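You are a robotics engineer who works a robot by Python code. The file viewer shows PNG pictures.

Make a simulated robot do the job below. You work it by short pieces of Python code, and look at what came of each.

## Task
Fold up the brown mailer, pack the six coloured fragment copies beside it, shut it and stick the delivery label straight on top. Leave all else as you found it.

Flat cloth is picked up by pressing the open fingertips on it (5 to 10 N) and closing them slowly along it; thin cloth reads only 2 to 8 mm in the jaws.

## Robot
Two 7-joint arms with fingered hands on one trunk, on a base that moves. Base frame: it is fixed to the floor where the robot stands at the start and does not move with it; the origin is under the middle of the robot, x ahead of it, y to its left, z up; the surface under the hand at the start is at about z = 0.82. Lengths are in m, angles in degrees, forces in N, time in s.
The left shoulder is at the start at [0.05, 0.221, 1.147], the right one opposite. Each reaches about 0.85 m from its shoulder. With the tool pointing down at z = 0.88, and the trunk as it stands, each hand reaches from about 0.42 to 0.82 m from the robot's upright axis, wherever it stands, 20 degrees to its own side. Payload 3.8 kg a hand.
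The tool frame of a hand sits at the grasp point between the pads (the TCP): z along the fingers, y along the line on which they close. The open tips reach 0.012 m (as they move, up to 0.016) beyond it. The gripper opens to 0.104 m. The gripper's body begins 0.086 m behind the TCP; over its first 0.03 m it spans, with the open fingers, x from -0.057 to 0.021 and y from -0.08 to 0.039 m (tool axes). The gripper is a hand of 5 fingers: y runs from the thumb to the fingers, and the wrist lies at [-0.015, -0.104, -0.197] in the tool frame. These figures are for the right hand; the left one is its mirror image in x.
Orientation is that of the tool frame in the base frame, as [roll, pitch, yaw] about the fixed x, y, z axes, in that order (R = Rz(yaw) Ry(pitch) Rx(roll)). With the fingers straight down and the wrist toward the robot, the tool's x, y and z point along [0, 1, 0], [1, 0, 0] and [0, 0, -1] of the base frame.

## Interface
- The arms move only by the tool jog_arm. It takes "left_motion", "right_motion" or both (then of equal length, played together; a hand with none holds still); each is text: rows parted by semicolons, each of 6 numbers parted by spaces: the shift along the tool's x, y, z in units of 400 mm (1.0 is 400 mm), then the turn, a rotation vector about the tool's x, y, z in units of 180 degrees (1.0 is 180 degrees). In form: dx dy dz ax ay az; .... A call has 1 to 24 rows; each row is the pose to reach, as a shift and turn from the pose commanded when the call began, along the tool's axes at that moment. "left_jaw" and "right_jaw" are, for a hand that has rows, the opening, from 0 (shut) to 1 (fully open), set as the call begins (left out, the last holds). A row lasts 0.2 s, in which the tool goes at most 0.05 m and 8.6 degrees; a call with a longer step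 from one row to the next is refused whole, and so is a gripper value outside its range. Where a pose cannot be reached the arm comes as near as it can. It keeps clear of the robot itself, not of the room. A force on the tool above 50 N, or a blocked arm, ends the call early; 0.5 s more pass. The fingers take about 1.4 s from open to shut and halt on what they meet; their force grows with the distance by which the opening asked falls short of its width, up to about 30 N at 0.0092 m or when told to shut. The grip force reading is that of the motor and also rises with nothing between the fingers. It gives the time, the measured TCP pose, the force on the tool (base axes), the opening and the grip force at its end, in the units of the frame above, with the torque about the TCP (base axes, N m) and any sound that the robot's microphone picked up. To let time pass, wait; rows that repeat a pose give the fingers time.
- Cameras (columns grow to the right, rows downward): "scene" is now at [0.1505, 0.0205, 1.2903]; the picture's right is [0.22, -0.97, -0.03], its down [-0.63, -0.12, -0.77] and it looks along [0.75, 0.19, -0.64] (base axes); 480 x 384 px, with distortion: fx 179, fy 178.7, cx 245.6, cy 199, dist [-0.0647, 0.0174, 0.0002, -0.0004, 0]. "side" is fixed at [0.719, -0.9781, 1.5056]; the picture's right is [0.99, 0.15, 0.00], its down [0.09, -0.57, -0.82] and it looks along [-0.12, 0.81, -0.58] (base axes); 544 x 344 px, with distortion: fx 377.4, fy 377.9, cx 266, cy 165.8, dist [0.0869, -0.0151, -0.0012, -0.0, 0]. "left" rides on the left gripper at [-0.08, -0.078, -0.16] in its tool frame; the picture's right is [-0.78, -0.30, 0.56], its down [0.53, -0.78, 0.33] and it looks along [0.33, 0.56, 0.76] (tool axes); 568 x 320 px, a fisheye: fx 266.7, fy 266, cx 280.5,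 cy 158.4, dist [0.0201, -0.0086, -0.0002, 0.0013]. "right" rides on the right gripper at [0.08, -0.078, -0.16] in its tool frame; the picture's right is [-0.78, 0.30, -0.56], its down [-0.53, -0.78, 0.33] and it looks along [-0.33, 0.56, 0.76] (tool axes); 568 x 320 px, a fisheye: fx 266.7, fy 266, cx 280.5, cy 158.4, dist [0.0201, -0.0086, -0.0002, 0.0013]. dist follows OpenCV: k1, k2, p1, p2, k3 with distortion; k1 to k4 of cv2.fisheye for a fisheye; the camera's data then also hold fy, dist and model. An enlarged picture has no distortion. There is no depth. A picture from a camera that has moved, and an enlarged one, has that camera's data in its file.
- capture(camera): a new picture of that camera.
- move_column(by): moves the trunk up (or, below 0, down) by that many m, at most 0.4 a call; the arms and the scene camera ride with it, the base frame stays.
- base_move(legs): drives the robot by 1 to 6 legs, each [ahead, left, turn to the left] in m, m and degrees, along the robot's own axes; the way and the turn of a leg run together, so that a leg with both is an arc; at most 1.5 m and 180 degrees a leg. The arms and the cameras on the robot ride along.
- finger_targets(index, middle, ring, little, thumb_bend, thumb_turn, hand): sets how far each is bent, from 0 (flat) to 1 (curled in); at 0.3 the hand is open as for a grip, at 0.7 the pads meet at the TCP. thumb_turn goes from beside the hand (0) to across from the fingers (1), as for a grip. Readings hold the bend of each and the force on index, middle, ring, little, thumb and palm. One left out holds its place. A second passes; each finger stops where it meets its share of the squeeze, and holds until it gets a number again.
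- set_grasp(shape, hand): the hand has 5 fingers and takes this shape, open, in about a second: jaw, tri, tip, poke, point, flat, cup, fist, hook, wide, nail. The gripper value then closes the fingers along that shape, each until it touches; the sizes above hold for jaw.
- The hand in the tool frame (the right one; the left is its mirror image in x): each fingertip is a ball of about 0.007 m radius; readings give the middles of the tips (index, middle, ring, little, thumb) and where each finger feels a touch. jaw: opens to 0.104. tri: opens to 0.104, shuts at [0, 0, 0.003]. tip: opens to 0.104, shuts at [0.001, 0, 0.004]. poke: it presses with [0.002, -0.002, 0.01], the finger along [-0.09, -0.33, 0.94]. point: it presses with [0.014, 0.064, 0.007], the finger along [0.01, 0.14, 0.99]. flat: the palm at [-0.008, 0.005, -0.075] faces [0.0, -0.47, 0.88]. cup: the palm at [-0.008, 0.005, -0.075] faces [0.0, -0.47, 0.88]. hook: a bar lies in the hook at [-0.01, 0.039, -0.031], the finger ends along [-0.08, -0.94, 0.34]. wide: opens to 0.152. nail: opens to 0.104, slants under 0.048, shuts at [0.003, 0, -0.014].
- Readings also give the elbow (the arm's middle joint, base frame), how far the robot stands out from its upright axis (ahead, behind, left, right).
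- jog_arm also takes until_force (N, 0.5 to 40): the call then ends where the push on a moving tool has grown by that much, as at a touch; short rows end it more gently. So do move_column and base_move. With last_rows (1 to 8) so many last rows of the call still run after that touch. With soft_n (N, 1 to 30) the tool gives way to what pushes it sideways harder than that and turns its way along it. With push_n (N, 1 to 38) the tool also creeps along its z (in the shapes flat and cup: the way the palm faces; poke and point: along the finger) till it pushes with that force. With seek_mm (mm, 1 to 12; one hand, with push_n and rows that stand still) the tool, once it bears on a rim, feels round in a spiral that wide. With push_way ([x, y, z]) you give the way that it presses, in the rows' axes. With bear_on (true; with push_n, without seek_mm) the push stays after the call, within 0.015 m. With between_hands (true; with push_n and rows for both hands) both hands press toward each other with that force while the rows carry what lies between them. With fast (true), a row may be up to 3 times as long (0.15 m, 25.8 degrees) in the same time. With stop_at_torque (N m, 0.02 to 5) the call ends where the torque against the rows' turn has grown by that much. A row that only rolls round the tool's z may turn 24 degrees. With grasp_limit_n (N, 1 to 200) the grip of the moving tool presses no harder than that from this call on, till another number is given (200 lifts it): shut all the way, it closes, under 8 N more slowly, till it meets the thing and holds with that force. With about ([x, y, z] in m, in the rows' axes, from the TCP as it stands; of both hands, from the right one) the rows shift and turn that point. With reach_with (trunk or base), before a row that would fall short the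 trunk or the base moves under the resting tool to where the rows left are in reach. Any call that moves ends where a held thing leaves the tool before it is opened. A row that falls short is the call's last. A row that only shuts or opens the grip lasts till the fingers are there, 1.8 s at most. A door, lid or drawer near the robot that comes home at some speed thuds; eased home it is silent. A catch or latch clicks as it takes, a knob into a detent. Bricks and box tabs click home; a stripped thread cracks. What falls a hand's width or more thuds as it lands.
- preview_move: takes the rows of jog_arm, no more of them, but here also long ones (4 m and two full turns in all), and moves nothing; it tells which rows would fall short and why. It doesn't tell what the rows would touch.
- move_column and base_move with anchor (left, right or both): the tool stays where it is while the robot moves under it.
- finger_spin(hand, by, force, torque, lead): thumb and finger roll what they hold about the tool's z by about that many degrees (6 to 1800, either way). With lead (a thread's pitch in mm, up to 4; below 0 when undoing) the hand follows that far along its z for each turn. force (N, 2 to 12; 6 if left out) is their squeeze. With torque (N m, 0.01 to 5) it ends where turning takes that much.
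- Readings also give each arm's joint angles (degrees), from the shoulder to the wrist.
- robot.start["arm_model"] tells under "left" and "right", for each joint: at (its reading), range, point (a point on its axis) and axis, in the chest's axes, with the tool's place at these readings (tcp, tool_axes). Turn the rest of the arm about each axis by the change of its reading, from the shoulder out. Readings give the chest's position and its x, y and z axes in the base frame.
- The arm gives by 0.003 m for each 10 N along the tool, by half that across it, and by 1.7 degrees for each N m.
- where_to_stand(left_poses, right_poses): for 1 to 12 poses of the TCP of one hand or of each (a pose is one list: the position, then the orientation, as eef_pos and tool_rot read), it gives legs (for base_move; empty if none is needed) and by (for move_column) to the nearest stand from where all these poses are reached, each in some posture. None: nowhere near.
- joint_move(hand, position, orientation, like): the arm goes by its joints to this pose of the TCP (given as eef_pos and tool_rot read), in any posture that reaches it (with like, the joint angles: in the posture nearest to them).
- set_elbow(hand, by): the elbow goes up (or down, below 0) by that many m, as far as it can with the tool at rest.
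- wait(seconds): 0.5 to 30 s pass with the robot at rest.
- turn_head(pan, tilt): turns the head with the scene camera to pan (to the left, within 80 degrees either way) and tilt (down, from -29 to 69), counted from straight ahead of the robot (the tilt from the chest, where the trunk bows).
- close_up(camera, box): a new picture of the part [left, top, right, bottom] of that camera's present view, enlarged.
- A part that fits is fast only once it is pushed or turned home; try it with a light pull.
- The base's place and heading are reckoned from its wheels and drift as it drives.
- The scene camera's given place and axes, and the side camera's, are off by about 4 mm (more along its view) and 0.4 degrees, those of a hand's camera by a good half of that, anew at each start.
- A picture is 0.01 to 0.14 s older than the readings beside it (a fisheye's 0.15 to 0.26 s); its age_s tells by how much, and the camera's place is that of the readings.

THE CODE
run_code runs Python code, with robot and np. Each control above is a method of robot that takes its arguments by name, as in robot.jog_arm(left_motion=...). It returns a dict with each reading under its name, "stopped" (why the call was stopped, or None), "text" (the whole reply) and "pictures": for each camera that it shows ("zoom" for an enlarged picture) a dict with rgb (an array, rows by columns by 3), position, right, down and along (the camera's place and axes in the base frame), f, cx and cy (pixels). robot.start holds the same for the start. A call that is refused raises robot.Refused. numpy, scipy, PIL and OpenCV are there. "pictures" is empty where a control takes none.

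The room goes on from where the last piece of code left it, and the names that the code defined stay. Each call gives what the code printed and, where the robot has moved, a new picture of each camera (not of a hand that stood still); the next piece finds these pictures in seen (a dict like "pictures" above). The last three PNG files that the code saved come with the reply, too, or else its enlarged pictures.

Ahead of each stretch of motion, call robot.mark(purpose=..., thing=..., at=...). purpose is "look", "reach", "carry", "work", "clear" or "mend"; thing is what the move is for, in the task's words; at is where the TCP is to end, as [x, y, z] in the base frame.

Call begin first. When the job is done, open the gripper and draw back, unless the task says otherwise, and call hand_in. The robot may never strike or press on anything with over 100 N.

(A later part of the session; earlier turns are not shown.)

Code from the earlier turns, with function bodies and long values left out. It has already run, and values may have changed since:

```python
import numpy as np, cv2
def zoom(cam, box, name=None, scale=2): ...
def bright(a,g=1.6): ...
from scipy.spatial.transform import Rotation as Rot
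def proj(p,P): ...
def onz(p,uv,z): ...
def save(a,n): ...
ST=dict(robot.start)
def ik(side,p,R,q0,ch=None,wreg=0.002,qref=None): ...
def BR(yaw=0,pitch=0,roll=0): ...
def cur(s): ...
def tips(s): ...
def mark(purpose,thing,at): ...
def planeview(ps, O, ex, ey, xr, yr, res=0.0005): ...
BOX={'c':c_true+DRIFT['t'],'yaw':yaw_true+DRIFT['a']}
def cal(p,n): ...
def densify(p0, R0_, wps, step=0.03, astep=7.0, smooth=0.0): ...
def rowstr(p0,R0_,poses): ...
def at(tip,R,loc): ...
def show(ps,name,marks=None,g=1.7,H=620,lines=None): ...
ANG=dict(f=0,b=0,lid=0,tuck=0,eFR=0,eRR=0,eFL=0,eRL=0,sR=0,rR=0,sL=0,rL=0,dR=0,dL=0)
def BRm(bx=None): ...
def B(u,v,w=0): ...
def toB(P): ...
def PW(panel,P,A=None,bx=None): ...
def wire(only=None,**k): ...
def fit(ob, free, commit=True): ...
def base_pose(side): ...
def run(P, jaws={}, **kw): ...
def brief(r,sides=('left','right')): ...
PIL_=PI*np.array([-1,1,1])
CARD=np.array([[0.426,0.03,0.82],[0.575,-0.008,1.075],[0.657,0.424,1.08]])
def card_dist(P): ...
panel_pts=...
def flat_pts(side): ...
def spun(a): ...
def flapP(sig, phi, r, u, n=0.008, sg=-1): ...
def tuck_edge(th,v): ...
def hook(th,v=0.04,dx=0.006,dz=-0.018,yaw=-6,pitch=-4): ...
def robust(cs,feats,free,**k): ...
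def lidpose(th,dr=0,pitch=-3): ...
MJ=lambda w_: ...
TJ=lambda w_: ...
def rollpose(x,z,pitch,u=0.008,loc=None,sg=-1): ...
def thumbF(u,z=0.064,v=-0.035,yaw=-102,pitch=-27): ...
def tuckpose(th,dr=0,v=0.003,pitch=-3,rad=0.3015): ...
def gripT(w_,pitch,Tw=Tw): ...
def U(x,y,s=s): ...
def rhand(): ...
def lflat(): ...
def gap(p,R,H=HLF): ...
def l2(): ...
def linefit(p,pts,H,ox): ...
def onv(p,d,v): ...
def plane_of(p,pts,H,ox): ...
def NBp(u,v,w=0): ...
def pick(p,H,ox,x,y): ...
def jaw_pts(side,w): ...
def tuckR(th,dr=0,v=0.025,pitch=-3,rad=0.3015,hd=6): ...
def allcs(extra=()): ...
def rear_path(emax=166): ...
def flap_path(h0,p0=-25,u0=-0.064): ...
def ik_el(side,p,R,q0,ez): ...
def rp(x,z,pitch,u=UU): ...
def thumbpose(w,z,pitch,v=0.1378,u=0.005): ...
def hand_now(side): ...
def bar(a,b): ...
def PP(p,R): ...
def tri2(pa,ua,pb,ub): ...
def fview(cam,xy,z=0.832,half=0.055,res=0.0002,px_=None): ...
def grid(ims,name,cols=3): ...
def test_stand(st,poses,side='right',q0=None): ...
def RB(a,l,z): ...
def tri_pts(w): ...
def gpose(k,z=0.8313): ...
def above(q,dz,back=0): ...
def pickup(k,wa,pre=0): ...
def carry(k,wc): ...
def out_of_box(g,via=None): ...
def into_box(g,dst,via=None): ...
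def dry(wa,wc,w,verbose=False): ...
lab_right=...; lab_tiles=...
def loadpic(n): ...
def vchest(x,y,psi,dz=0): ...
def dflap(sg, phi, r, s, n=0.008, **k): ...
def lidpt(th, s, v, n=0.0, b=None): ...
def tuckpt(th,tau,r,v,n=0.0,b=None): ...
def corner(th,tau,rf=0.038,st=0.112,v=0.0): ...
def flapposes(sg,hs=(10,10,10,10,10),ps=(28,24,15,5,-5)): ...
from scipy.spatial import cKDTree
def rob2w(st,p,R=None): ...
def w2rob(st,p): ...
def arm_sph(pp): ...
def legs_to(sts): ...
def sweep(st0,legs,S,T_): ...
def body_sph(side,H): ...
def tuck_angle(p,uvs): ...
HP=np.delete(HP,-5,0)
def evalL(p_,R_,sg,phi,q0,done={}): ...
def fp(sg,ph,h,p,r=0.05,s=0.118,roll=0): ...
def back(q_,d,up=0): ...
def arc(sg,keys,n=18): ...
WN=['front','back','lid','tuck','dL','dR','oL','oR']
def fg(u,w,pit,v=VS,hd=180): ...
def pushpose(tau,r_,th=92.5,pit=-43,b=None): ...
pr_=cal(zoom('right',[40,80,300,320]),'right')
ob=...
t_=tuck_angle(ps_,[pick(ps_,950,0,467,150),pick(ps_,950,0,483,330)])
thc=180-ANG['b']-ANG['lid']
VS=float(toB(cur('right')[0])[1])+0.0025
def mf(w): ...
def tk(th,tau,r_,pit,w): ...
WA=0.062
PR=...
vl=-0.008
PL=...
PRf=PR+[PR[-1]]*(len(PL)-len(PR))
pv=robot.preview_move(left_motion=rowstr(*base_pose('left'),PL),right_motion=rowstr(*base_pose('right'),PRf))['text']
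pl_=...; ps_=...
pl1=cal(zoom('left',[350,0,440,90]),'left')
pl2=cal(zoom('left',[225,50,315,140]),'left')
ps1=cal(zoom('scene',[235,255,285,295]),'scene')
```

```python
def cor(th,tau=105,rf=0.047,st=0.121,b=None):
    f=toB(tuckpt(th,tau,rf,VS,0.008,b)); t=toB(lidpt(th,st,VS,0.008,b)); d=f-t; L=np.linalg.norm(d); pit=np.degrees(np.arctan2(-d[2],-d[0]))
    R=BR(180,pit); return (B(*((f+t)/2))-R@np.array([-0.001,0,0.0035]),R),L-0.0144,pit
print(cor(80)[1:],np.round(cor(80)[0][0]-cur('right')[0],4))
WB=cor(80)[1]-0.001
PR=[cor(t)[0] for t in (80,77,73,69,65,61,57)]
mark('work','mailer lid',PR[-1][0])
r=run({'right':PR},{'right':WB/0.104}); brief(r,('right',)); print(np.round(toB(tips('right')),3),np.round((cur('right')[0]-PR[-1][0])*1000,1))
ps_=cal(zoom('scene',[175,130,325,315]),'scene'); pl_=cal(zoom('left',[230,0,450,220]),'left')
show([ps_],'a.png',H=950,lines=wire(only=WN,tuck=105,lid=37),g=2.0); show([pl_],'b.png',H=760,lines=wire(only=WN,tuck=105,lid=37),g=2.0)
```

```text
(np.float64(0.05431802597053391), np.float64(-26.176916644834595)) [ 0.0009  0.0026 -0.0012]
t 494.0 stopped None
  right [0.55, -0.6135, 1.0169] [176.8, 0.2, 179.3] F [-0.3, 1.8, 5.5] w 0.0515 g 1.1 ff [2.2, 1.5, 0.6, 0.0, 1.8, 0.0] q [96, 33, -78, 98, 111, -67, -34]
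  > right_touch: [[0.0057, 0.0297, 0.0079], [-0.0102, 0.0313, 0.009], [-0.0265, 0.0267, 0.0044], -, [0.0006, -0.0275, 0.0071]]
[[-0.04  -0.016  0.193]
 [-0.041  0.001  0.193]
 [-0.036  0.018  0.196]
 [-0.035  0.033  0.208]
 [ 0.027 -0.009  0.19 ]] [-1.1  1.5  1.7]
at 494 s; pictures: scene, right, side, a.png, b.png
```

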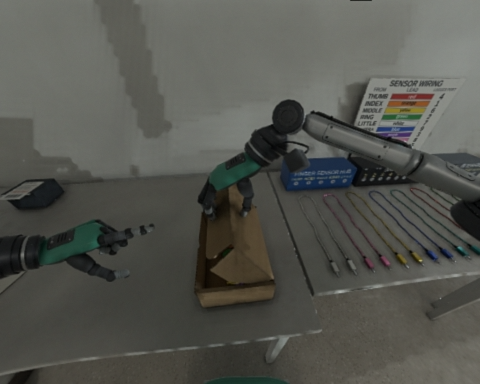

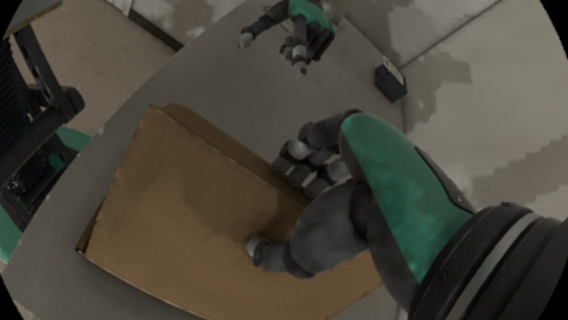

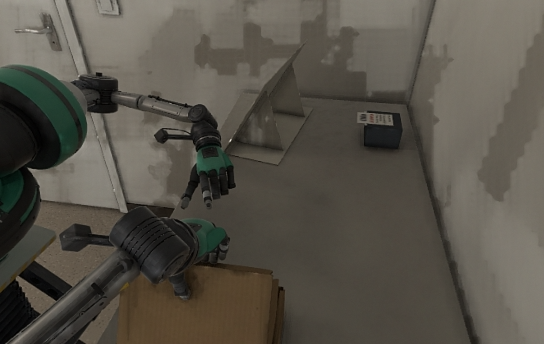

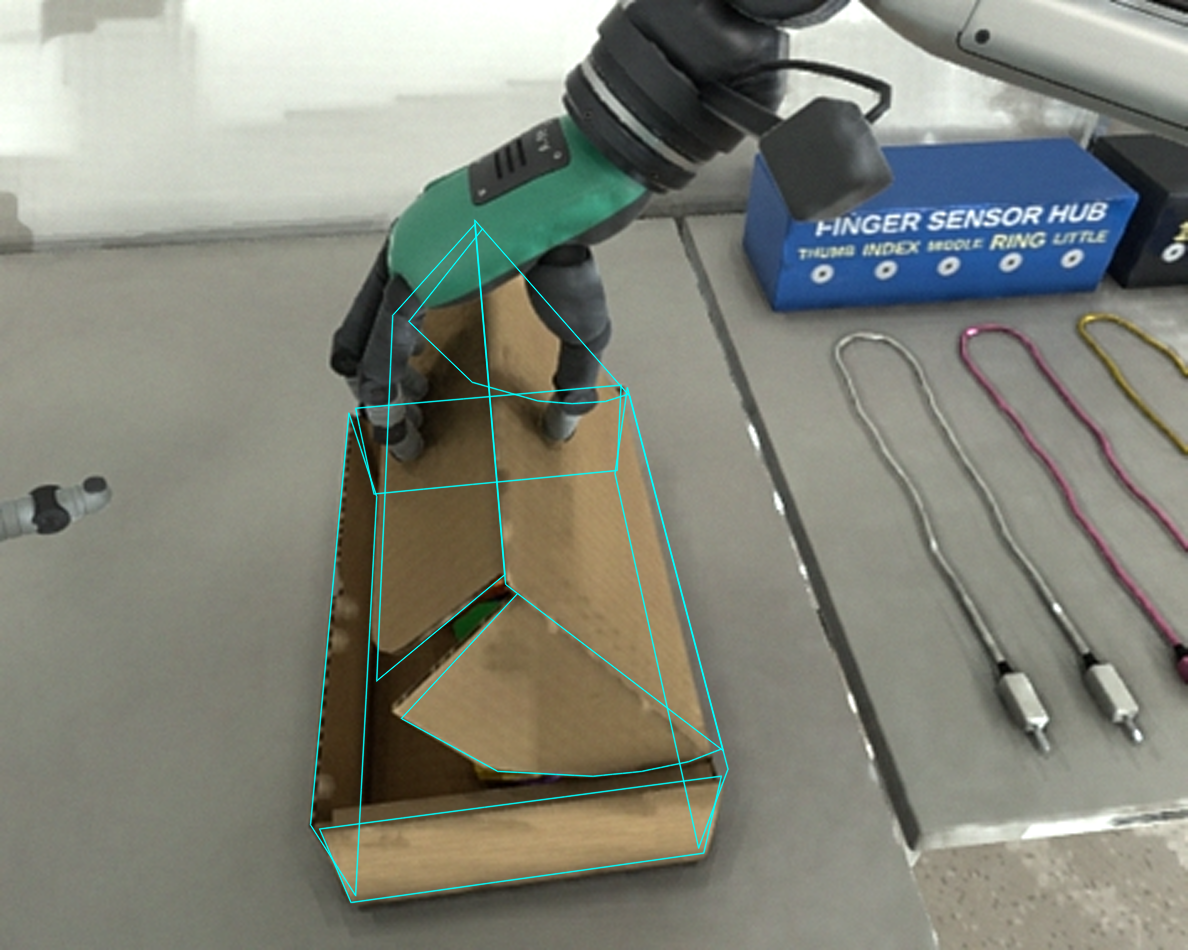

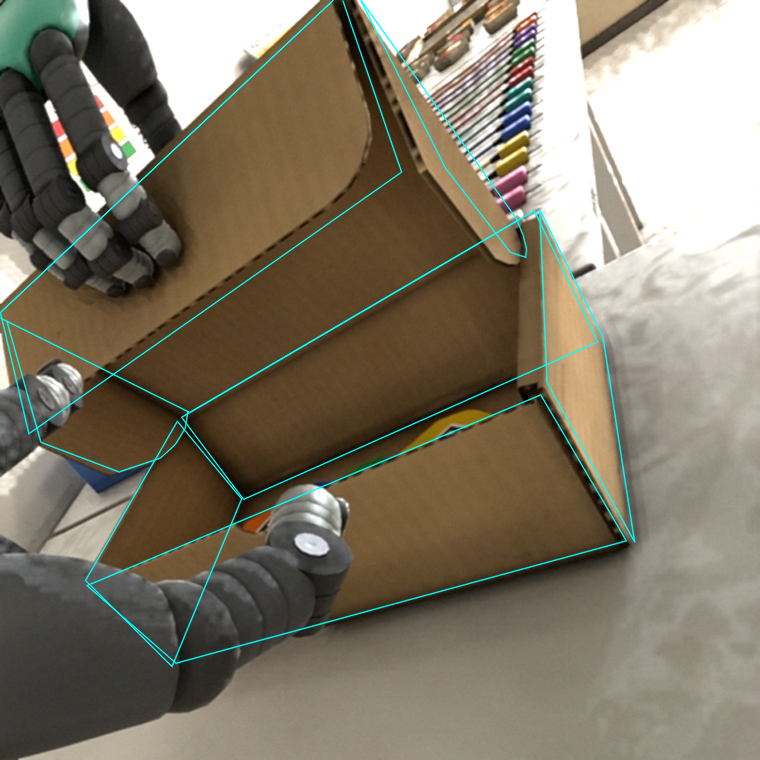

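```python
WC=0.0495
PR=[cor(t)[0] for t in (53,48.5,44,39.5,35,31)]
r=run({'right':PR},{'right':WC/0.104}); brief(r,('right',)); print(np.round(toB(tips('right')),3),np.round((cur('right')[0]-PR[-1][0])*1000,1))
ps_=cal(zoom('scene',[175,170,305,315]),'scene'); pl_=cal(zoom('left',[220,0,450,220]),'left')
show([ps_],'a.png',H=900,lines=wire(only=WN,tuck=105,lid=63),g=2.0); show([pl_],'b.png',H=760,lines=wire(only=['front','oL','oR']),g=2.0)
```

```text
t 495.7 stopped None
  right [0.551, -0.5734, 0.9637] [-157.2, -0.1, 178.8] F [0.6, 1.5, 1.8] w 0.0509 g 4.9 ff [2.1, 1.1, 0.5, 0.0, 3.6, 0.0] q [103, 11, -90, 86, 100, -79, -22]
  > right_touch: [[0.0057, 0.0286, 0.0077], [-0.0098, 0.0299, 0.0089], [-0.027, 0.0257, 0.0052], -, [-0.0003, -0.028, 0.0069]]
[[-0.074 -0.016  0.125]
 [-0.076  0.002  0.125]
 [-0.074  0.018  0.129]
 [-0.077  0.033  0.141]
 [-0.014 -0.01   0.151]] [-1.   2.3  0.6]
at 496 s; pictures: scene, right, side, a.png, b.png
```

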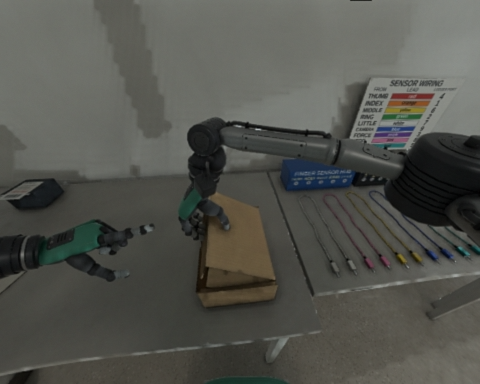

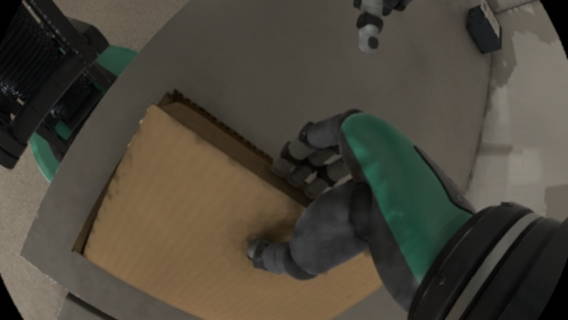

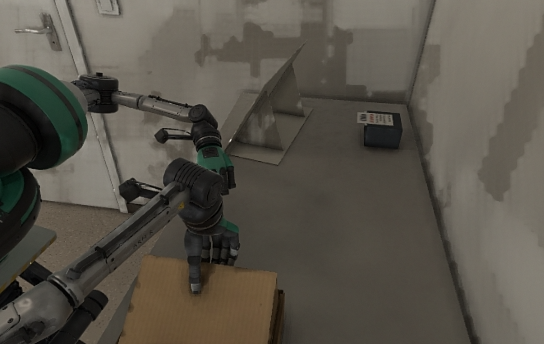

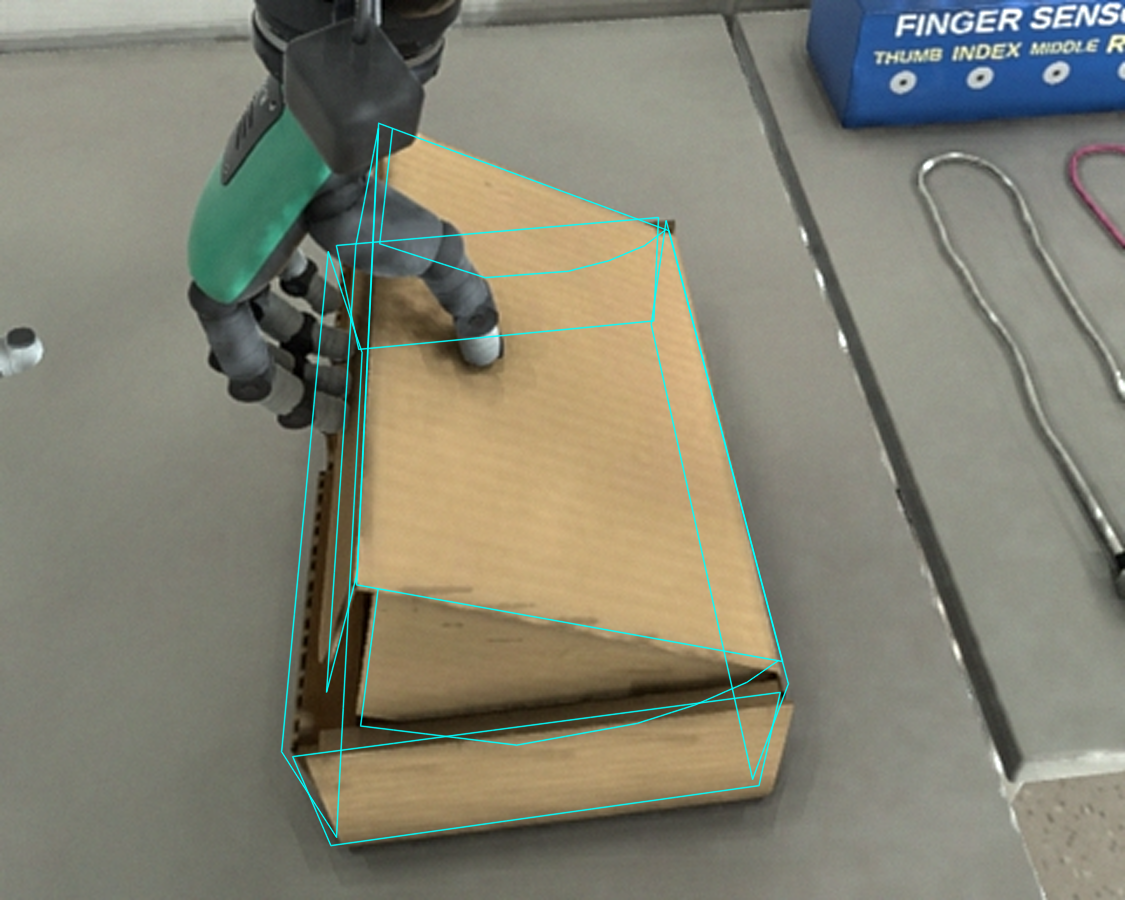

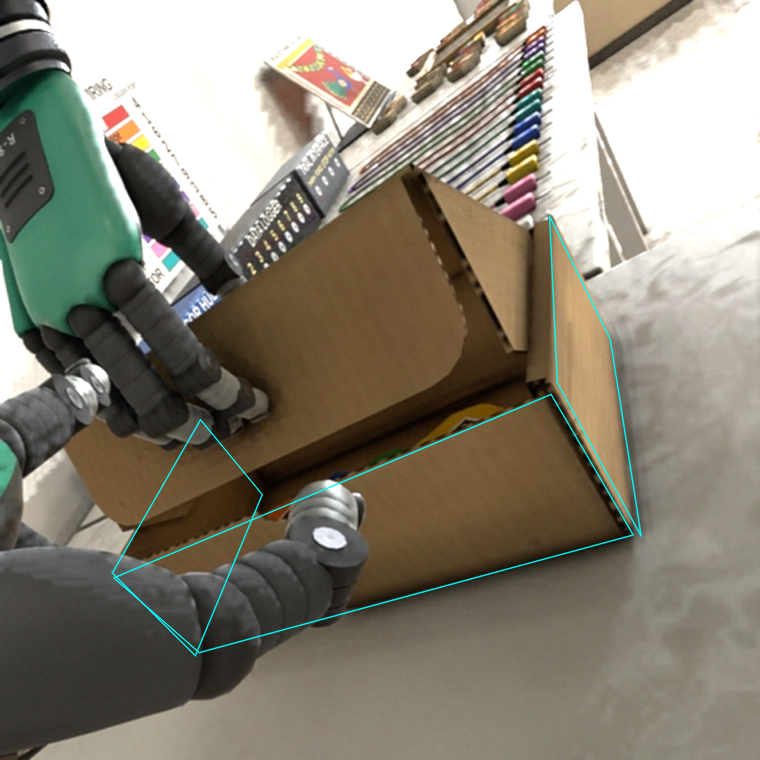

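```python
PR=[cor(t)[0] for t in (27.5,24,21.5)]
r=run({'right':PR}); brief(r,('right',)); print(np.round(toB(tips('right')),3),np.round((cur('right')[0]-PR[-1][0])*1000,1))
ps_=cal(zoom('scene',[175,170,305,315]),'scene'); pl_=cal(zoom('left',[220,0,450,220]),'left')
show([ps_,pl_],'a.png',H=700,g=2.0)
```

```text
t 496.8 stopped None
  right [0.5513, -0.5685, 0.9412] [-147.8, 0.1, 178.8] F [0.3, 1.4, 2.3] w 0.0507 g 3.8 ff [1.8, 0.9, 0.4, 0.1, 3.2, 0.1] q [105, 3, -95, 80, 99, -82, -21]
  > right_touch: [[0.0065, 0.0292, 0.0084], [-0.0114, 0.0287, 0.0076], [-0.0266, 0.0261, 0.0052], -, [0.0007, -0.0283, 0.0067]]
[[-0.076 -0.015  0.098]
 [-0.077  0.002  0.097]
 [-0.075  0.018  0.102]
 [-0.082  0.033  0.113]
 [-0.021 -0.009  0.134]] [-0.8 -0.8  0.8]
at 497 s; pictures: scene, right, side, a.png
```

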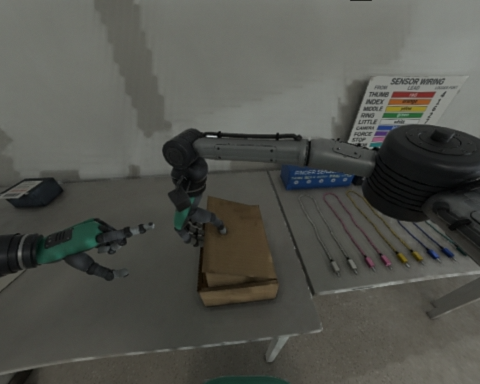

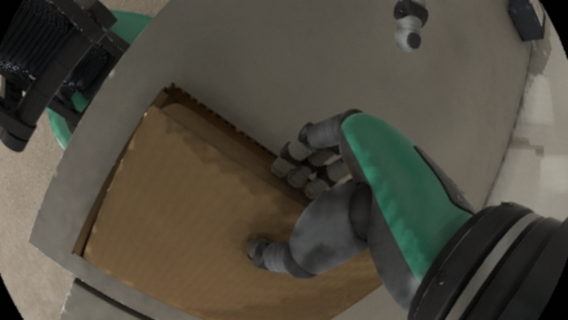

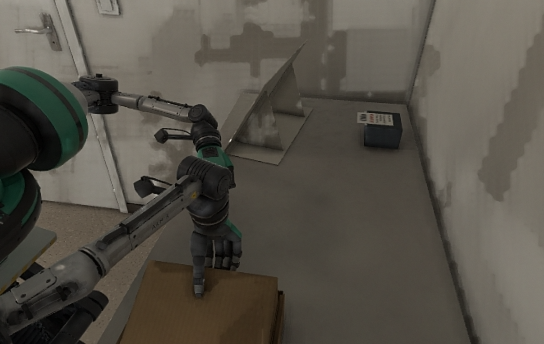

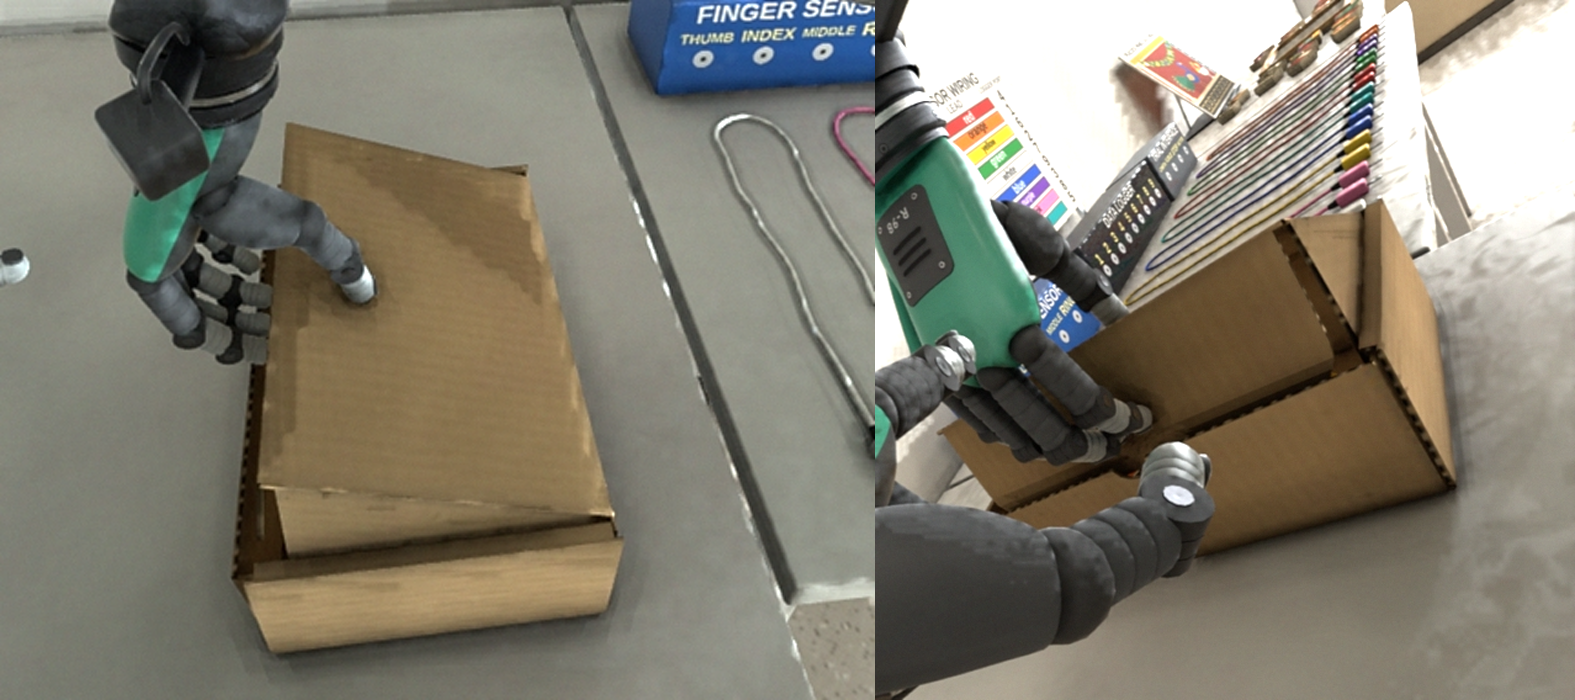

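```python
ANG.update(tuck=103,lid=70,b=88.5,dR=88)
ob=[(ps_,pick(ps_,700,0,*uv),pn,P) for uv,pn,P in [((272,653),'oR',(-0.086,-0.129)),((607,611),'oR',(0.086,-0.129)),((622,540),'oR',(0.086,-0.211)),((246,586),'oR',(-0.086,-0.211)),((259,486),'lid',(0.332,-0.118)),((286,123),'lid',(0.332,0.118)),((233,579),'front',(-0.165,-0.1263)),((528,168),'back',(0.166,0.1263))]]
ob+=[(pl_,pick(pl_,700,875,*uv),pn,P) for uv,pn,P in [((1284,221),'lid',(0.332,-0.118)),((1371,361),'front',(-0.165,-0.1263)),((1453,488),'front',(-0.084,-0.1263)),((1381,200),'oR',(0.086,-0.211)),((943,428),'lid',(0.332,0.118))]]
fit(ob,['x','y','yaw','b','f','lid'])
pl1=cal(zoom('left',[290,50,400,160]),'left'); pr1=cal(zoom('right',[130,60,290,220]),'right')
print(np.round(toB(tips('right')),3),np.round(toB(PW('tuck',[(0.332,0),(0.408,0)])),3),np.round(toB(PW('front',[(-0.165,0)])),3))
show([pl1,pr1],'a.png',H=760,g=2.0,lines=wire(only=['front','tuck']))
```

```text
fit {'c': array([ 0.5586, -0.6283,  0.8222]), 'yaw': -92.28, 'pitch': 0.0, 'roll': 0.0} {'b': 89.8, 'f': 84.8, 'lid': 68.7} res [1.8 1.3 1.5 3.  1.1 1.8 1.4 0.8 2.6 3.2 2.4 4.1 2.1]
[[-0.085 -0.016  0.098]
 [-0.087  0.001  0.097]
 [-0.085  0.017  0.102]
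 [-0.092  0.033  0.113]
 [-0.03  -0.009  0.134]] [[-0.07   0.     0.143]
 [-0.081 -0.     0.068]] [[-0.091  0.     0.081]]
at 497 s; pictures: a.png
```

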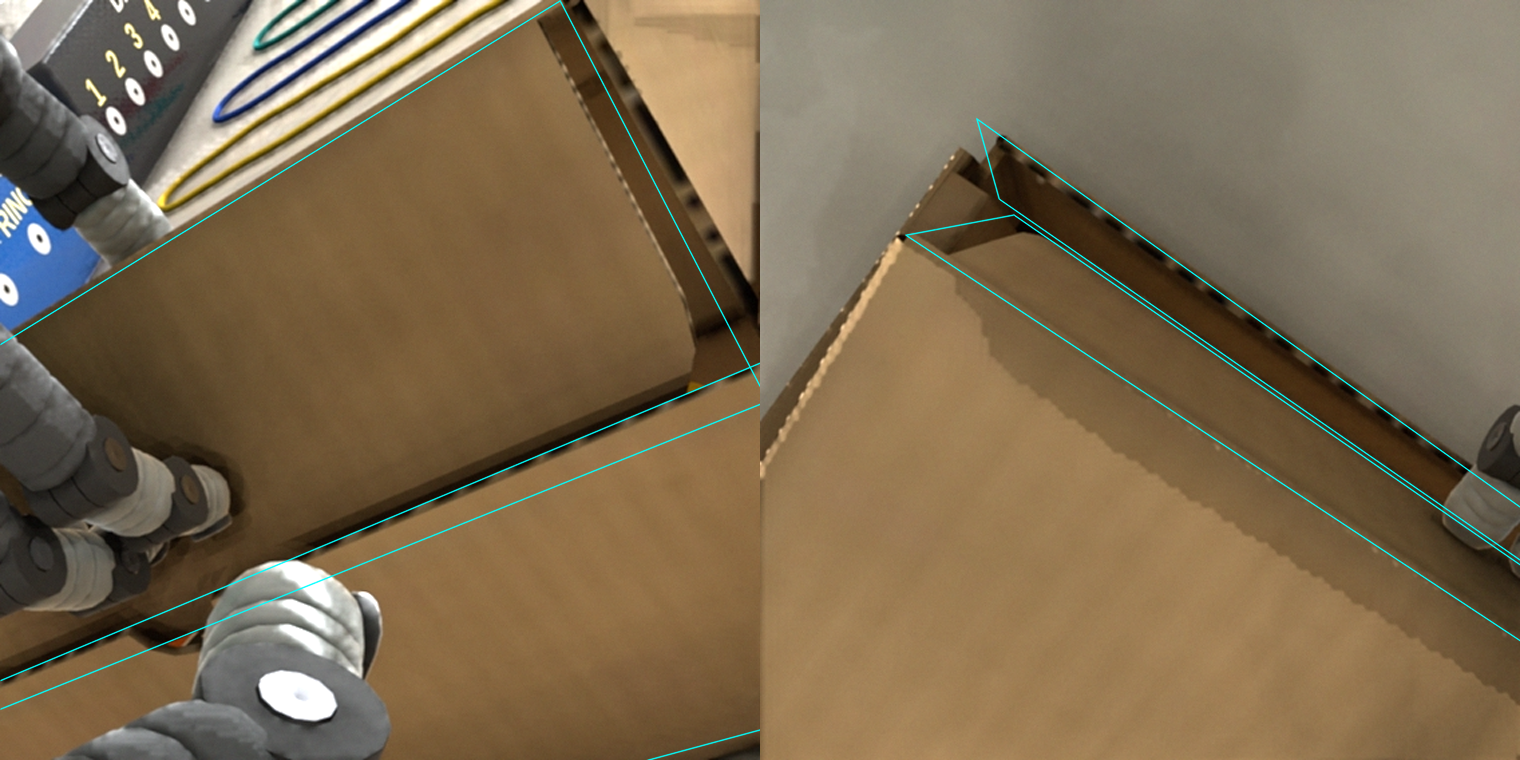

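```python
WD=0.062; vt=float(toB(tips('right')[4])[1])
seq=[(20,28),(18,21),(15.5,13),(12,5),(8,-3),(4.5,-9),(2,-12),(0.3,-12),(-0.8,-12)]
PR=[at(lidpt(t,0.125+0.0006*i,vt,0.008),BR(181,p),TJ(WD)) for i,(t,p) in enumerate(seq)]
print([np.round(toB(a+b_@MJ(WD))[[0,2]],3).tolist() for a,b_ in PR])
mark('work','mailer lid',PR[-1][0])
r=run({'right':PR},{'right':WD/0.104}); brief(r,('right',)); print(np.round(toB(tips('right')),4),np.round((cur('right')[0]-PR[-1][0])*1000,1))
ps_=cal(zoom('scene',[175,170,305,315]),'scene'); pl_=cal(zoom('left',[220,0,450,220]),'left')
show([ps_,pl_],'a.png',H=700,g=2.0)
```

```text
[[-0.098, 0.096], [-0.104, 0.1], [-0.11, 0.105], [-0.114, 0.109], [-0.117, 0.111], [-0.118, 0.111], [-0.119, 0.109], [-0.12, 0.106], [-0.121, 0.103]]
t 499.1 stopped None
  right [0.5523, -0.5462, 0.9216] [168.2, 0.0, 178.9] F [-0.9, -0.7, 2.6] w 0.0616 g 0.1 ff [0.1, 0.0, 0.0, 0.0, 1.9, 0.0] q [82, 27, -81, 96, 104, -52, -38]
  > right_touch: [-, -, -, -, [0.004, -0.0409, 0.0122]]
[[-0.1197 -0.0162  0.1041]
 [-0.1197 -0.      0.1032]
 [-0.1173  0.0179  0.1066]
 [-0.1148  0.0327  0.1181]
 [-0.0476 -0.0087  0.0882]] [ 0.3 -1.   0.3]
at 499 s; pictures: scene, right, side, a.png
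```

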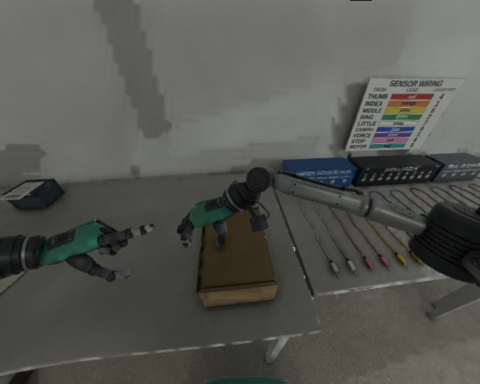

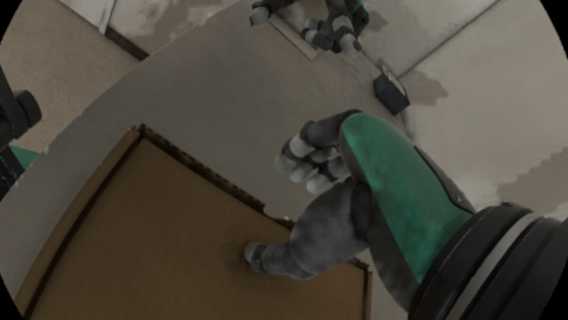

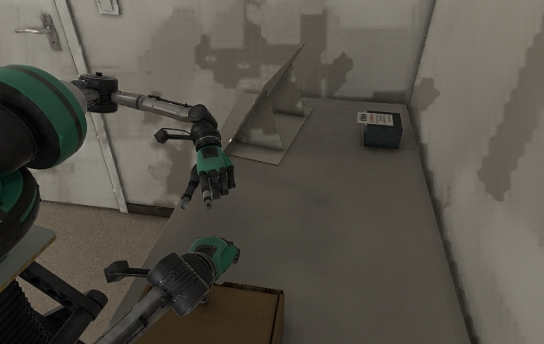

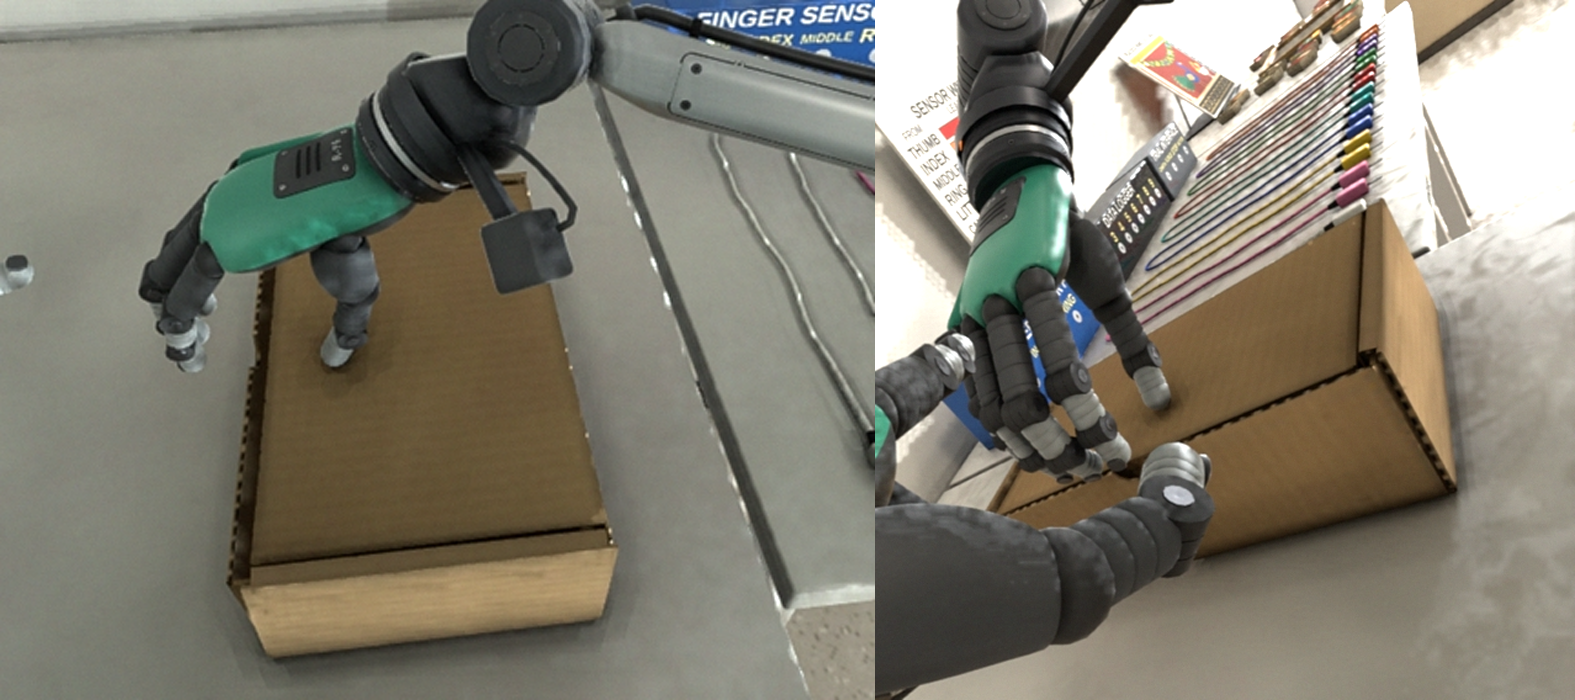

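```python
lr=cal(lab_right,'right')
O=np.array([0.84,0.10,0.8985]); V=planeview(lab_tiles,O,np.array([0,-1.,0]),np.array([1.,0,0]),(-0.17,0.0),(0,0.18),0.00025)
V=bright(V,1.3).copy()
for y in np.arange(0.12,0.27,0.02):
    for x in np.arange(0.86,1.01,0.02): cv2.drawMarker(V,(int((0.27-y)/0.00025),int((1.02-x)/0.00025)),(255,0,0),0,7,1)
pS=cal(zoom('side',[350,100,410,155]),'side')
a=cv2.resize(bright(pS['rgb'],2.0),None,fx=720/pS['rgb'].shape[0],fy=720/pS['rgb'].shape[0],interpolation=cv2.INTER_CUBIC)[:720]
save(np.hstack([V[:720],a]),'a.png'); print(V.shape,a.shape)
show([lab_tiles[0],lab_tiles[2],lab_tiles[3]],'b.png',H=560,g=1.5)
print(CARD)
```

```text
(720, 680, 3) (720, 1132, 3)
[[ 0.426  0.03   0.82 ]
 [ 0.575 -0.008  1.075]
 [ 0.657  0.424  1.08 ]]
at 499 s; pictures: a.png, b.png
```

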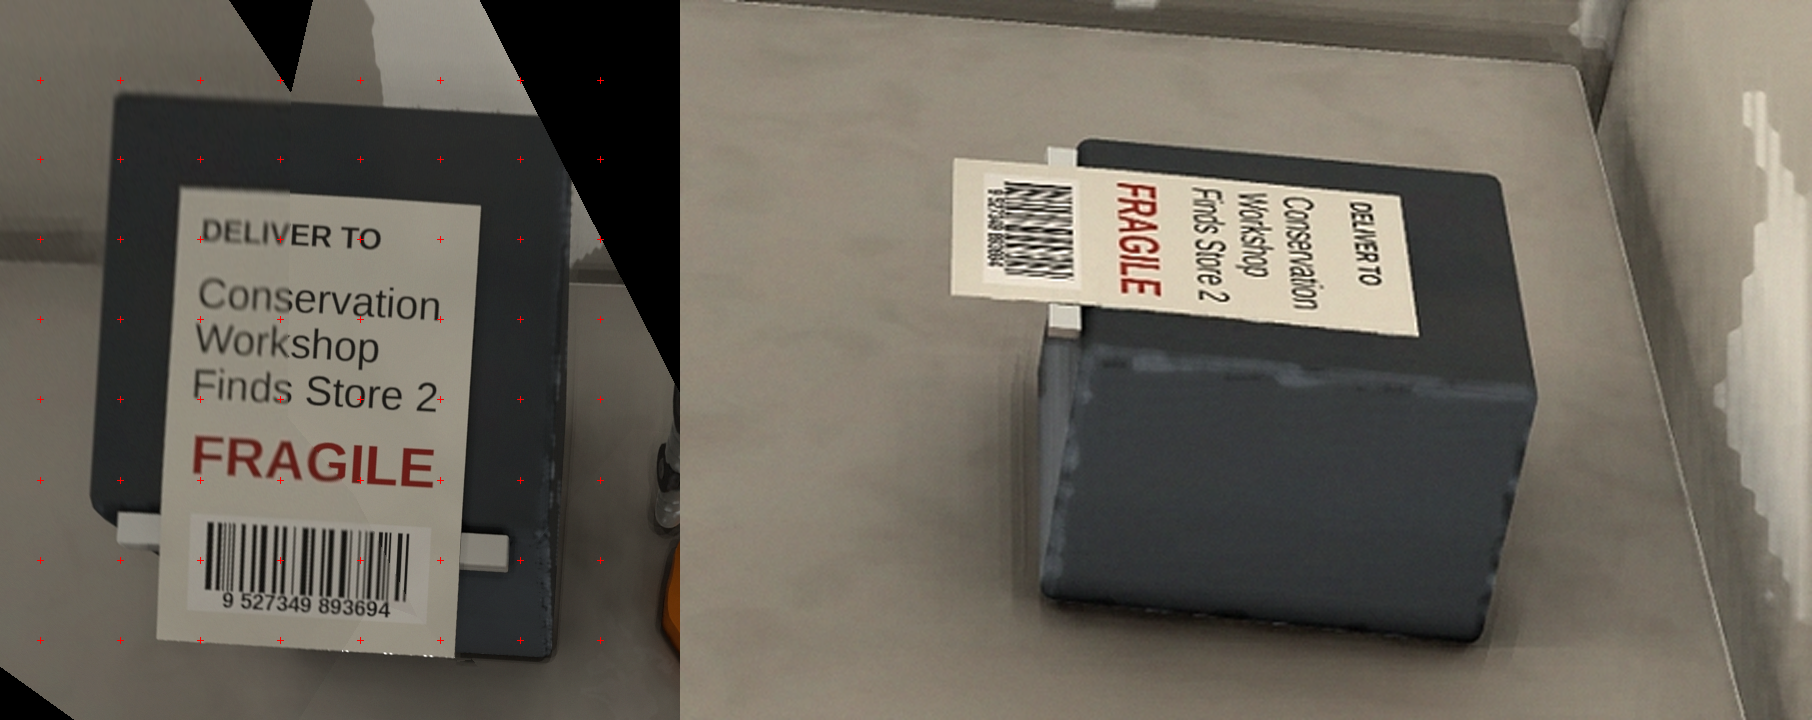

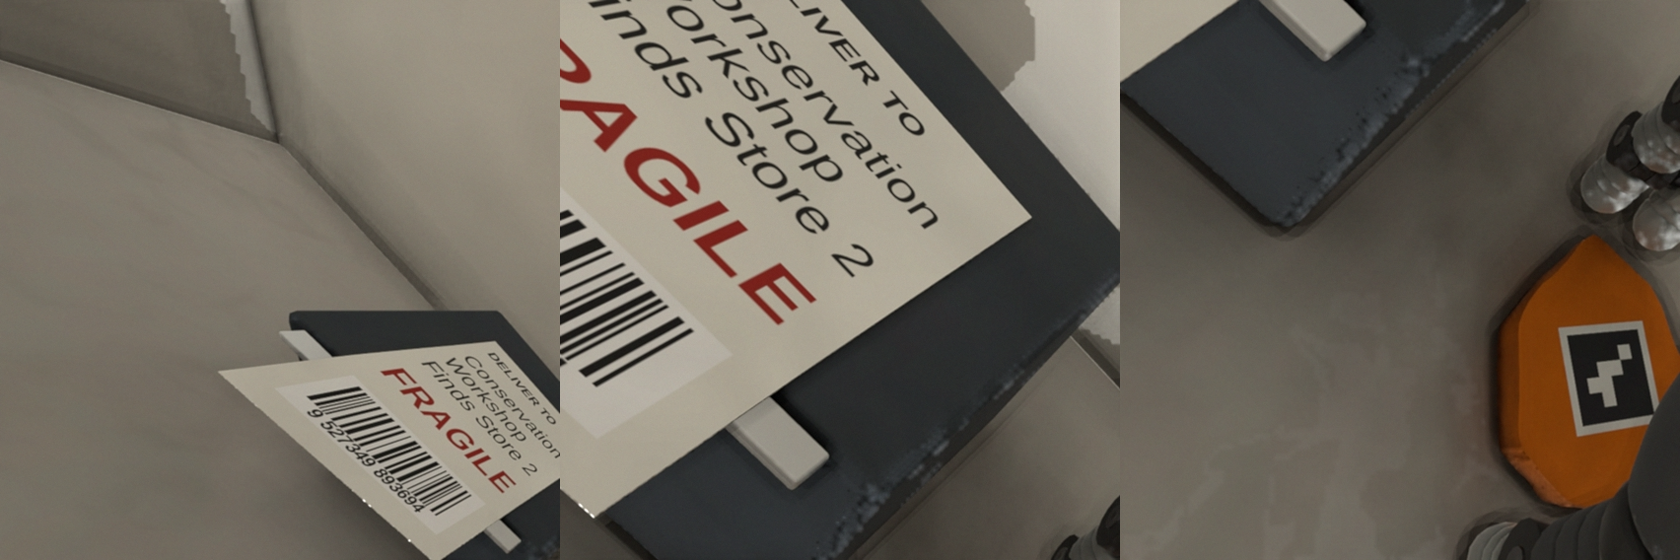

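```python
LB={'FL':np.array([0.8605,0.2307,0.8985]),'FR':np.array([0.8558,0.1563,0.8985]),'RL':np.array([0.9735,0.225,0.8985]),'RR':np.array([0.9685,0.1498,0.8985])}
for k_,uv in (('FL',(954,158)),('FR',(951,293)),('RL',(1400,195)),('RR',(1418,335))):
    print(k_,tri2(lr,proj(lr,LB[k_])[0],pS,pick(pS,720,680,*uv)))
sd=cal(robot.capture(camera='side')['pictures']['side'],'side')
print('card foot',np.round(onz(sd,[(280,165),(313,108),(282,147),(304,115),(223,153)],0.822),3).tolist())
def RU(h,tilt=0): 
    h=np.radians(h); z=np.array([np.cos(h),np.sin(h),0]); y=np.array([0,0,-1.]); return np.c_[np.cross(y,z),y,z]
LY=-3.1
def grip_pose(dl,a=0.009,c=0.0):
    e=Rot.from_euler('z',LY,degrees=True).as_matrix(); R=RU(LY+dl); P=(LB['FL']+LB['FR'])/2+e@[a,c,0]
    return (P-R@np.array([0.001,0,0.004]),R)
def place_pose(dl,al,a=0.009,c=0.0,vc=-0.018,gap=0.0):
    # label's far edge on the lid, tilted by al
    E=BRm().as_matrix()@Rot.from_euler('y',al,degrees=True).as_matrix(); R=E@RU(dl); far=B(0.0565,vc,0.0825+gap); P=far+E@[a-0.113,c,0]
    return (P-R@np.array([0.001,0,0.004]),R)
ch=vchest(0.16,-0.105,26.6)
for dl in (50,65,80):
    for q0 in ([76,13,-57,39,31,-61,45],[90,20,-80,70,80,-30,-120],[90,20,-80,70,80,-30,150]):
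        q,e,er,pp=ik('right',*grip_pose(dl),np.array(q0,float),ch=ch); S=arm_sph(pp)
        print(dl,round(e,4),np.round(q).astype(int).tolist(),'elbow',np.round(pp[3],2),'wrist',np.round(pp[5],2),'card',round(float((card_dist(S[:,:3])-S[:,3]).min()),3))
for st in [(0.0,-0.55,-8),(0.03,-0.45,-8),(0.03,-0.62,0),(0.05,-0.40,-20)]:
    for dl in (50,65,80):
        q,e,er,pp=ik('right',*place_pose(dl,24),np.array([50,30,-40,110,60,-40,-130.]),ch=vchest(*st)); print(st,dl,round(e,4),np.round(q).astype(int).tolist(),'elbow',np.round(pp[3],2),'wrist',np.round(pp[5],2))
```

```text
FL (array([0.863, 0.235, 0.895]), 0.0014)
FR (array([0.858, 0.157, 0.896]), 0.002)
RL (array([0.978, 0.227, 0.896]), 0.0004)
RR (array([0.972, 0.15 , 0.897]), 0.001)
card foot [[0.624, -0.016, 0.822], [0.709, 0.394, 0.822], [0.619, 0.089, 0.822], [0.677, 0.33, 0.822], [0.43, 0.025, 0.822]]
50 0.064 [82, -11, -37, 4, 46, -28, 164] elbow [ 0.52 -0.09  1.09] wrist [0.77 0.1  1.  ] card -0.003
50 0.0 [87, 22, -97, 65, 46, -31, -130] elbow [ 0.59 -0.23  1.09] wrist [0.72 0.06 1.  ] card 0.071
50 0.0197 [107, 8, -145, 56, 149, -1, 170] elbow [ 0.58 -0.18  1.17] wrist [0.76 0.04 1.  ] card 0.071
65 0.0 [51, -3, -8, 60, 29, -56, 149] elbow [ 0.49 -0.17  0.96] wrist [0.76 0.02 1.  ] card 0.074
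65 0.0026 [94, 23, -112, 62, 90, -15, -170] elbow [ 0.59 -0.24  1.12] wrist [0.75 0.02 1.  ] card 0.097
65 0.0 [102, 18, -129, 60, 124, -8, 170] elbow [ 0.59 -0.22  1.15] wrist [0.76 0.02 1.  ] card 0.093
80 0.0 [61, 5, -18, 46, 55, -58, 129] elbow [ 0.53 -0.18  1.  ] wrist [0.81 0.   1.  ] card 0.104
80 0.0334 [101, 25, -123, 70, 90, -6, -170] elbow [ 0.6  -0.25  1.15] wrist [0.74 0.01 0.99] card 0.099
80 0.0 [75, 20, -68, 46, 100, -40, 135] elbow [ 0.57 -0.23  1.05] wrist [0.81 0.   1.  ] card 0.124
(0.0, -0.55, -8) 50 0.0 [64, -1, -66, 91, 11, -107, -74] elbow [ 0.27 -0.78  1.  ] wrist [ 0.4 -0.5  1.1]
(0.0, -0.55, -8) 65 0.0 [57, 6, -64, 103, 5, -98, -85] elbow [ 0.24 -0.82  0.97] wrist [ 0.37 -0.53  1.08]
(0.0, -0.55, -8) 80 0.0 [49, 14, -61, 112, 3, -85, -97] elbow [ 0.21 -0.85  0.94] wrist [ 0.35 -0.58  1.06]
(0.03, -0.45, -8) 50 0.0 [60, 18, -62, 111, 15, -109, -76] elbow [ 0.27 -0.77  0.98] wrist [ 0.4 -0.5  1.1]
(0.03, -0.45, -8) 65 0.0 [49, 24, -56, 121, 9, -97, -90] elbow [ 0.23 -0.8   0.95] wrist [ 0.37 -0.53  1.08]
(0.03, -0.45, -8) 80 0.0 [40, 32, -51, 128, 9, -81, -101] elbow [ 0.18 -0.83  0.94] wrist [ 0.35 -0.58  1.06]
(0.03, -0.62, 0) 50 0.0 [69, -1, -72, 91, 18, -113, -61] elbow [ 0.34 -0.81  1.02] wrist [ 0.4 -0.5  1.1]
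(0.03, -0.62, 0) 65 0.0 [57, 3, -67, 104, 1, -107, -78] elbow [ 0.31 -0.83  0.96] wrist [ 0.37 -0.53  1.08]
(0.03, -0.62, 0) 80 0.0 [49, 11, -65, 114, -4, -95, -89] elbow [ 0.28 -0.87  0.94] wrist [ 0.35 -0.58  1.06]
(0.05, -0.4, -20) 50 0.0 [58, 13, -62, 110, 14, -104, -85] elbow [ 0.22 -0.74  0.97] wrist [ 0.4 -0.5  1.1]
(0.05, -0.4, -20) 65 0.0 [51, 21, -59, 119, 12, -91, -96] elbow [ 0.18 -0.77  0.95] wrist [ 0.37 -0.53  1.08]
(0.05, -0.4, -20) 80 0.0 [43, 29, -54, 125, 15, -75, -109] elbow [ 0.14 -0.8   0.94] wrist [ 0.35 -0.58  1.06]
at 499 s; pictures: none, as the robot has not moved
```

```python
p_,R_=cur('right')
PR=[(p_+[0,0,0.008],R_),(p_+[0.003,-0.005,0.03],R_),(p_+[0.010,-0.02,0.058],R_)]
mark('clear','mailer lid',PR[-1][0])
r=run({'right':PR}); brief(r,('right',))
ps_=cal(zoom('scene',[175,170,305,315]),'scene'); pl_=cal(zoom('left',[220,20,450,220]),'left'); pr_=cal(zoom('right',[30,100,380,320]),'right')
show([ps_,pl_],'a.png',H=700,g=2.0)
```

```text
t 500.2 stopped None
  right [0.5616, -0.5676, 0.9807] [168.1, 0.1, 178.9] F [0.4, 0.0, 0.4] w 0.0614 g 0.1 ff [0.0, 0.0, 0.1, 0.0, 0.1, 0.0] q [88, 29, -77, 96, 110, -58, -38]
at 500 s; pictures: scene, right, side, a.png
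```

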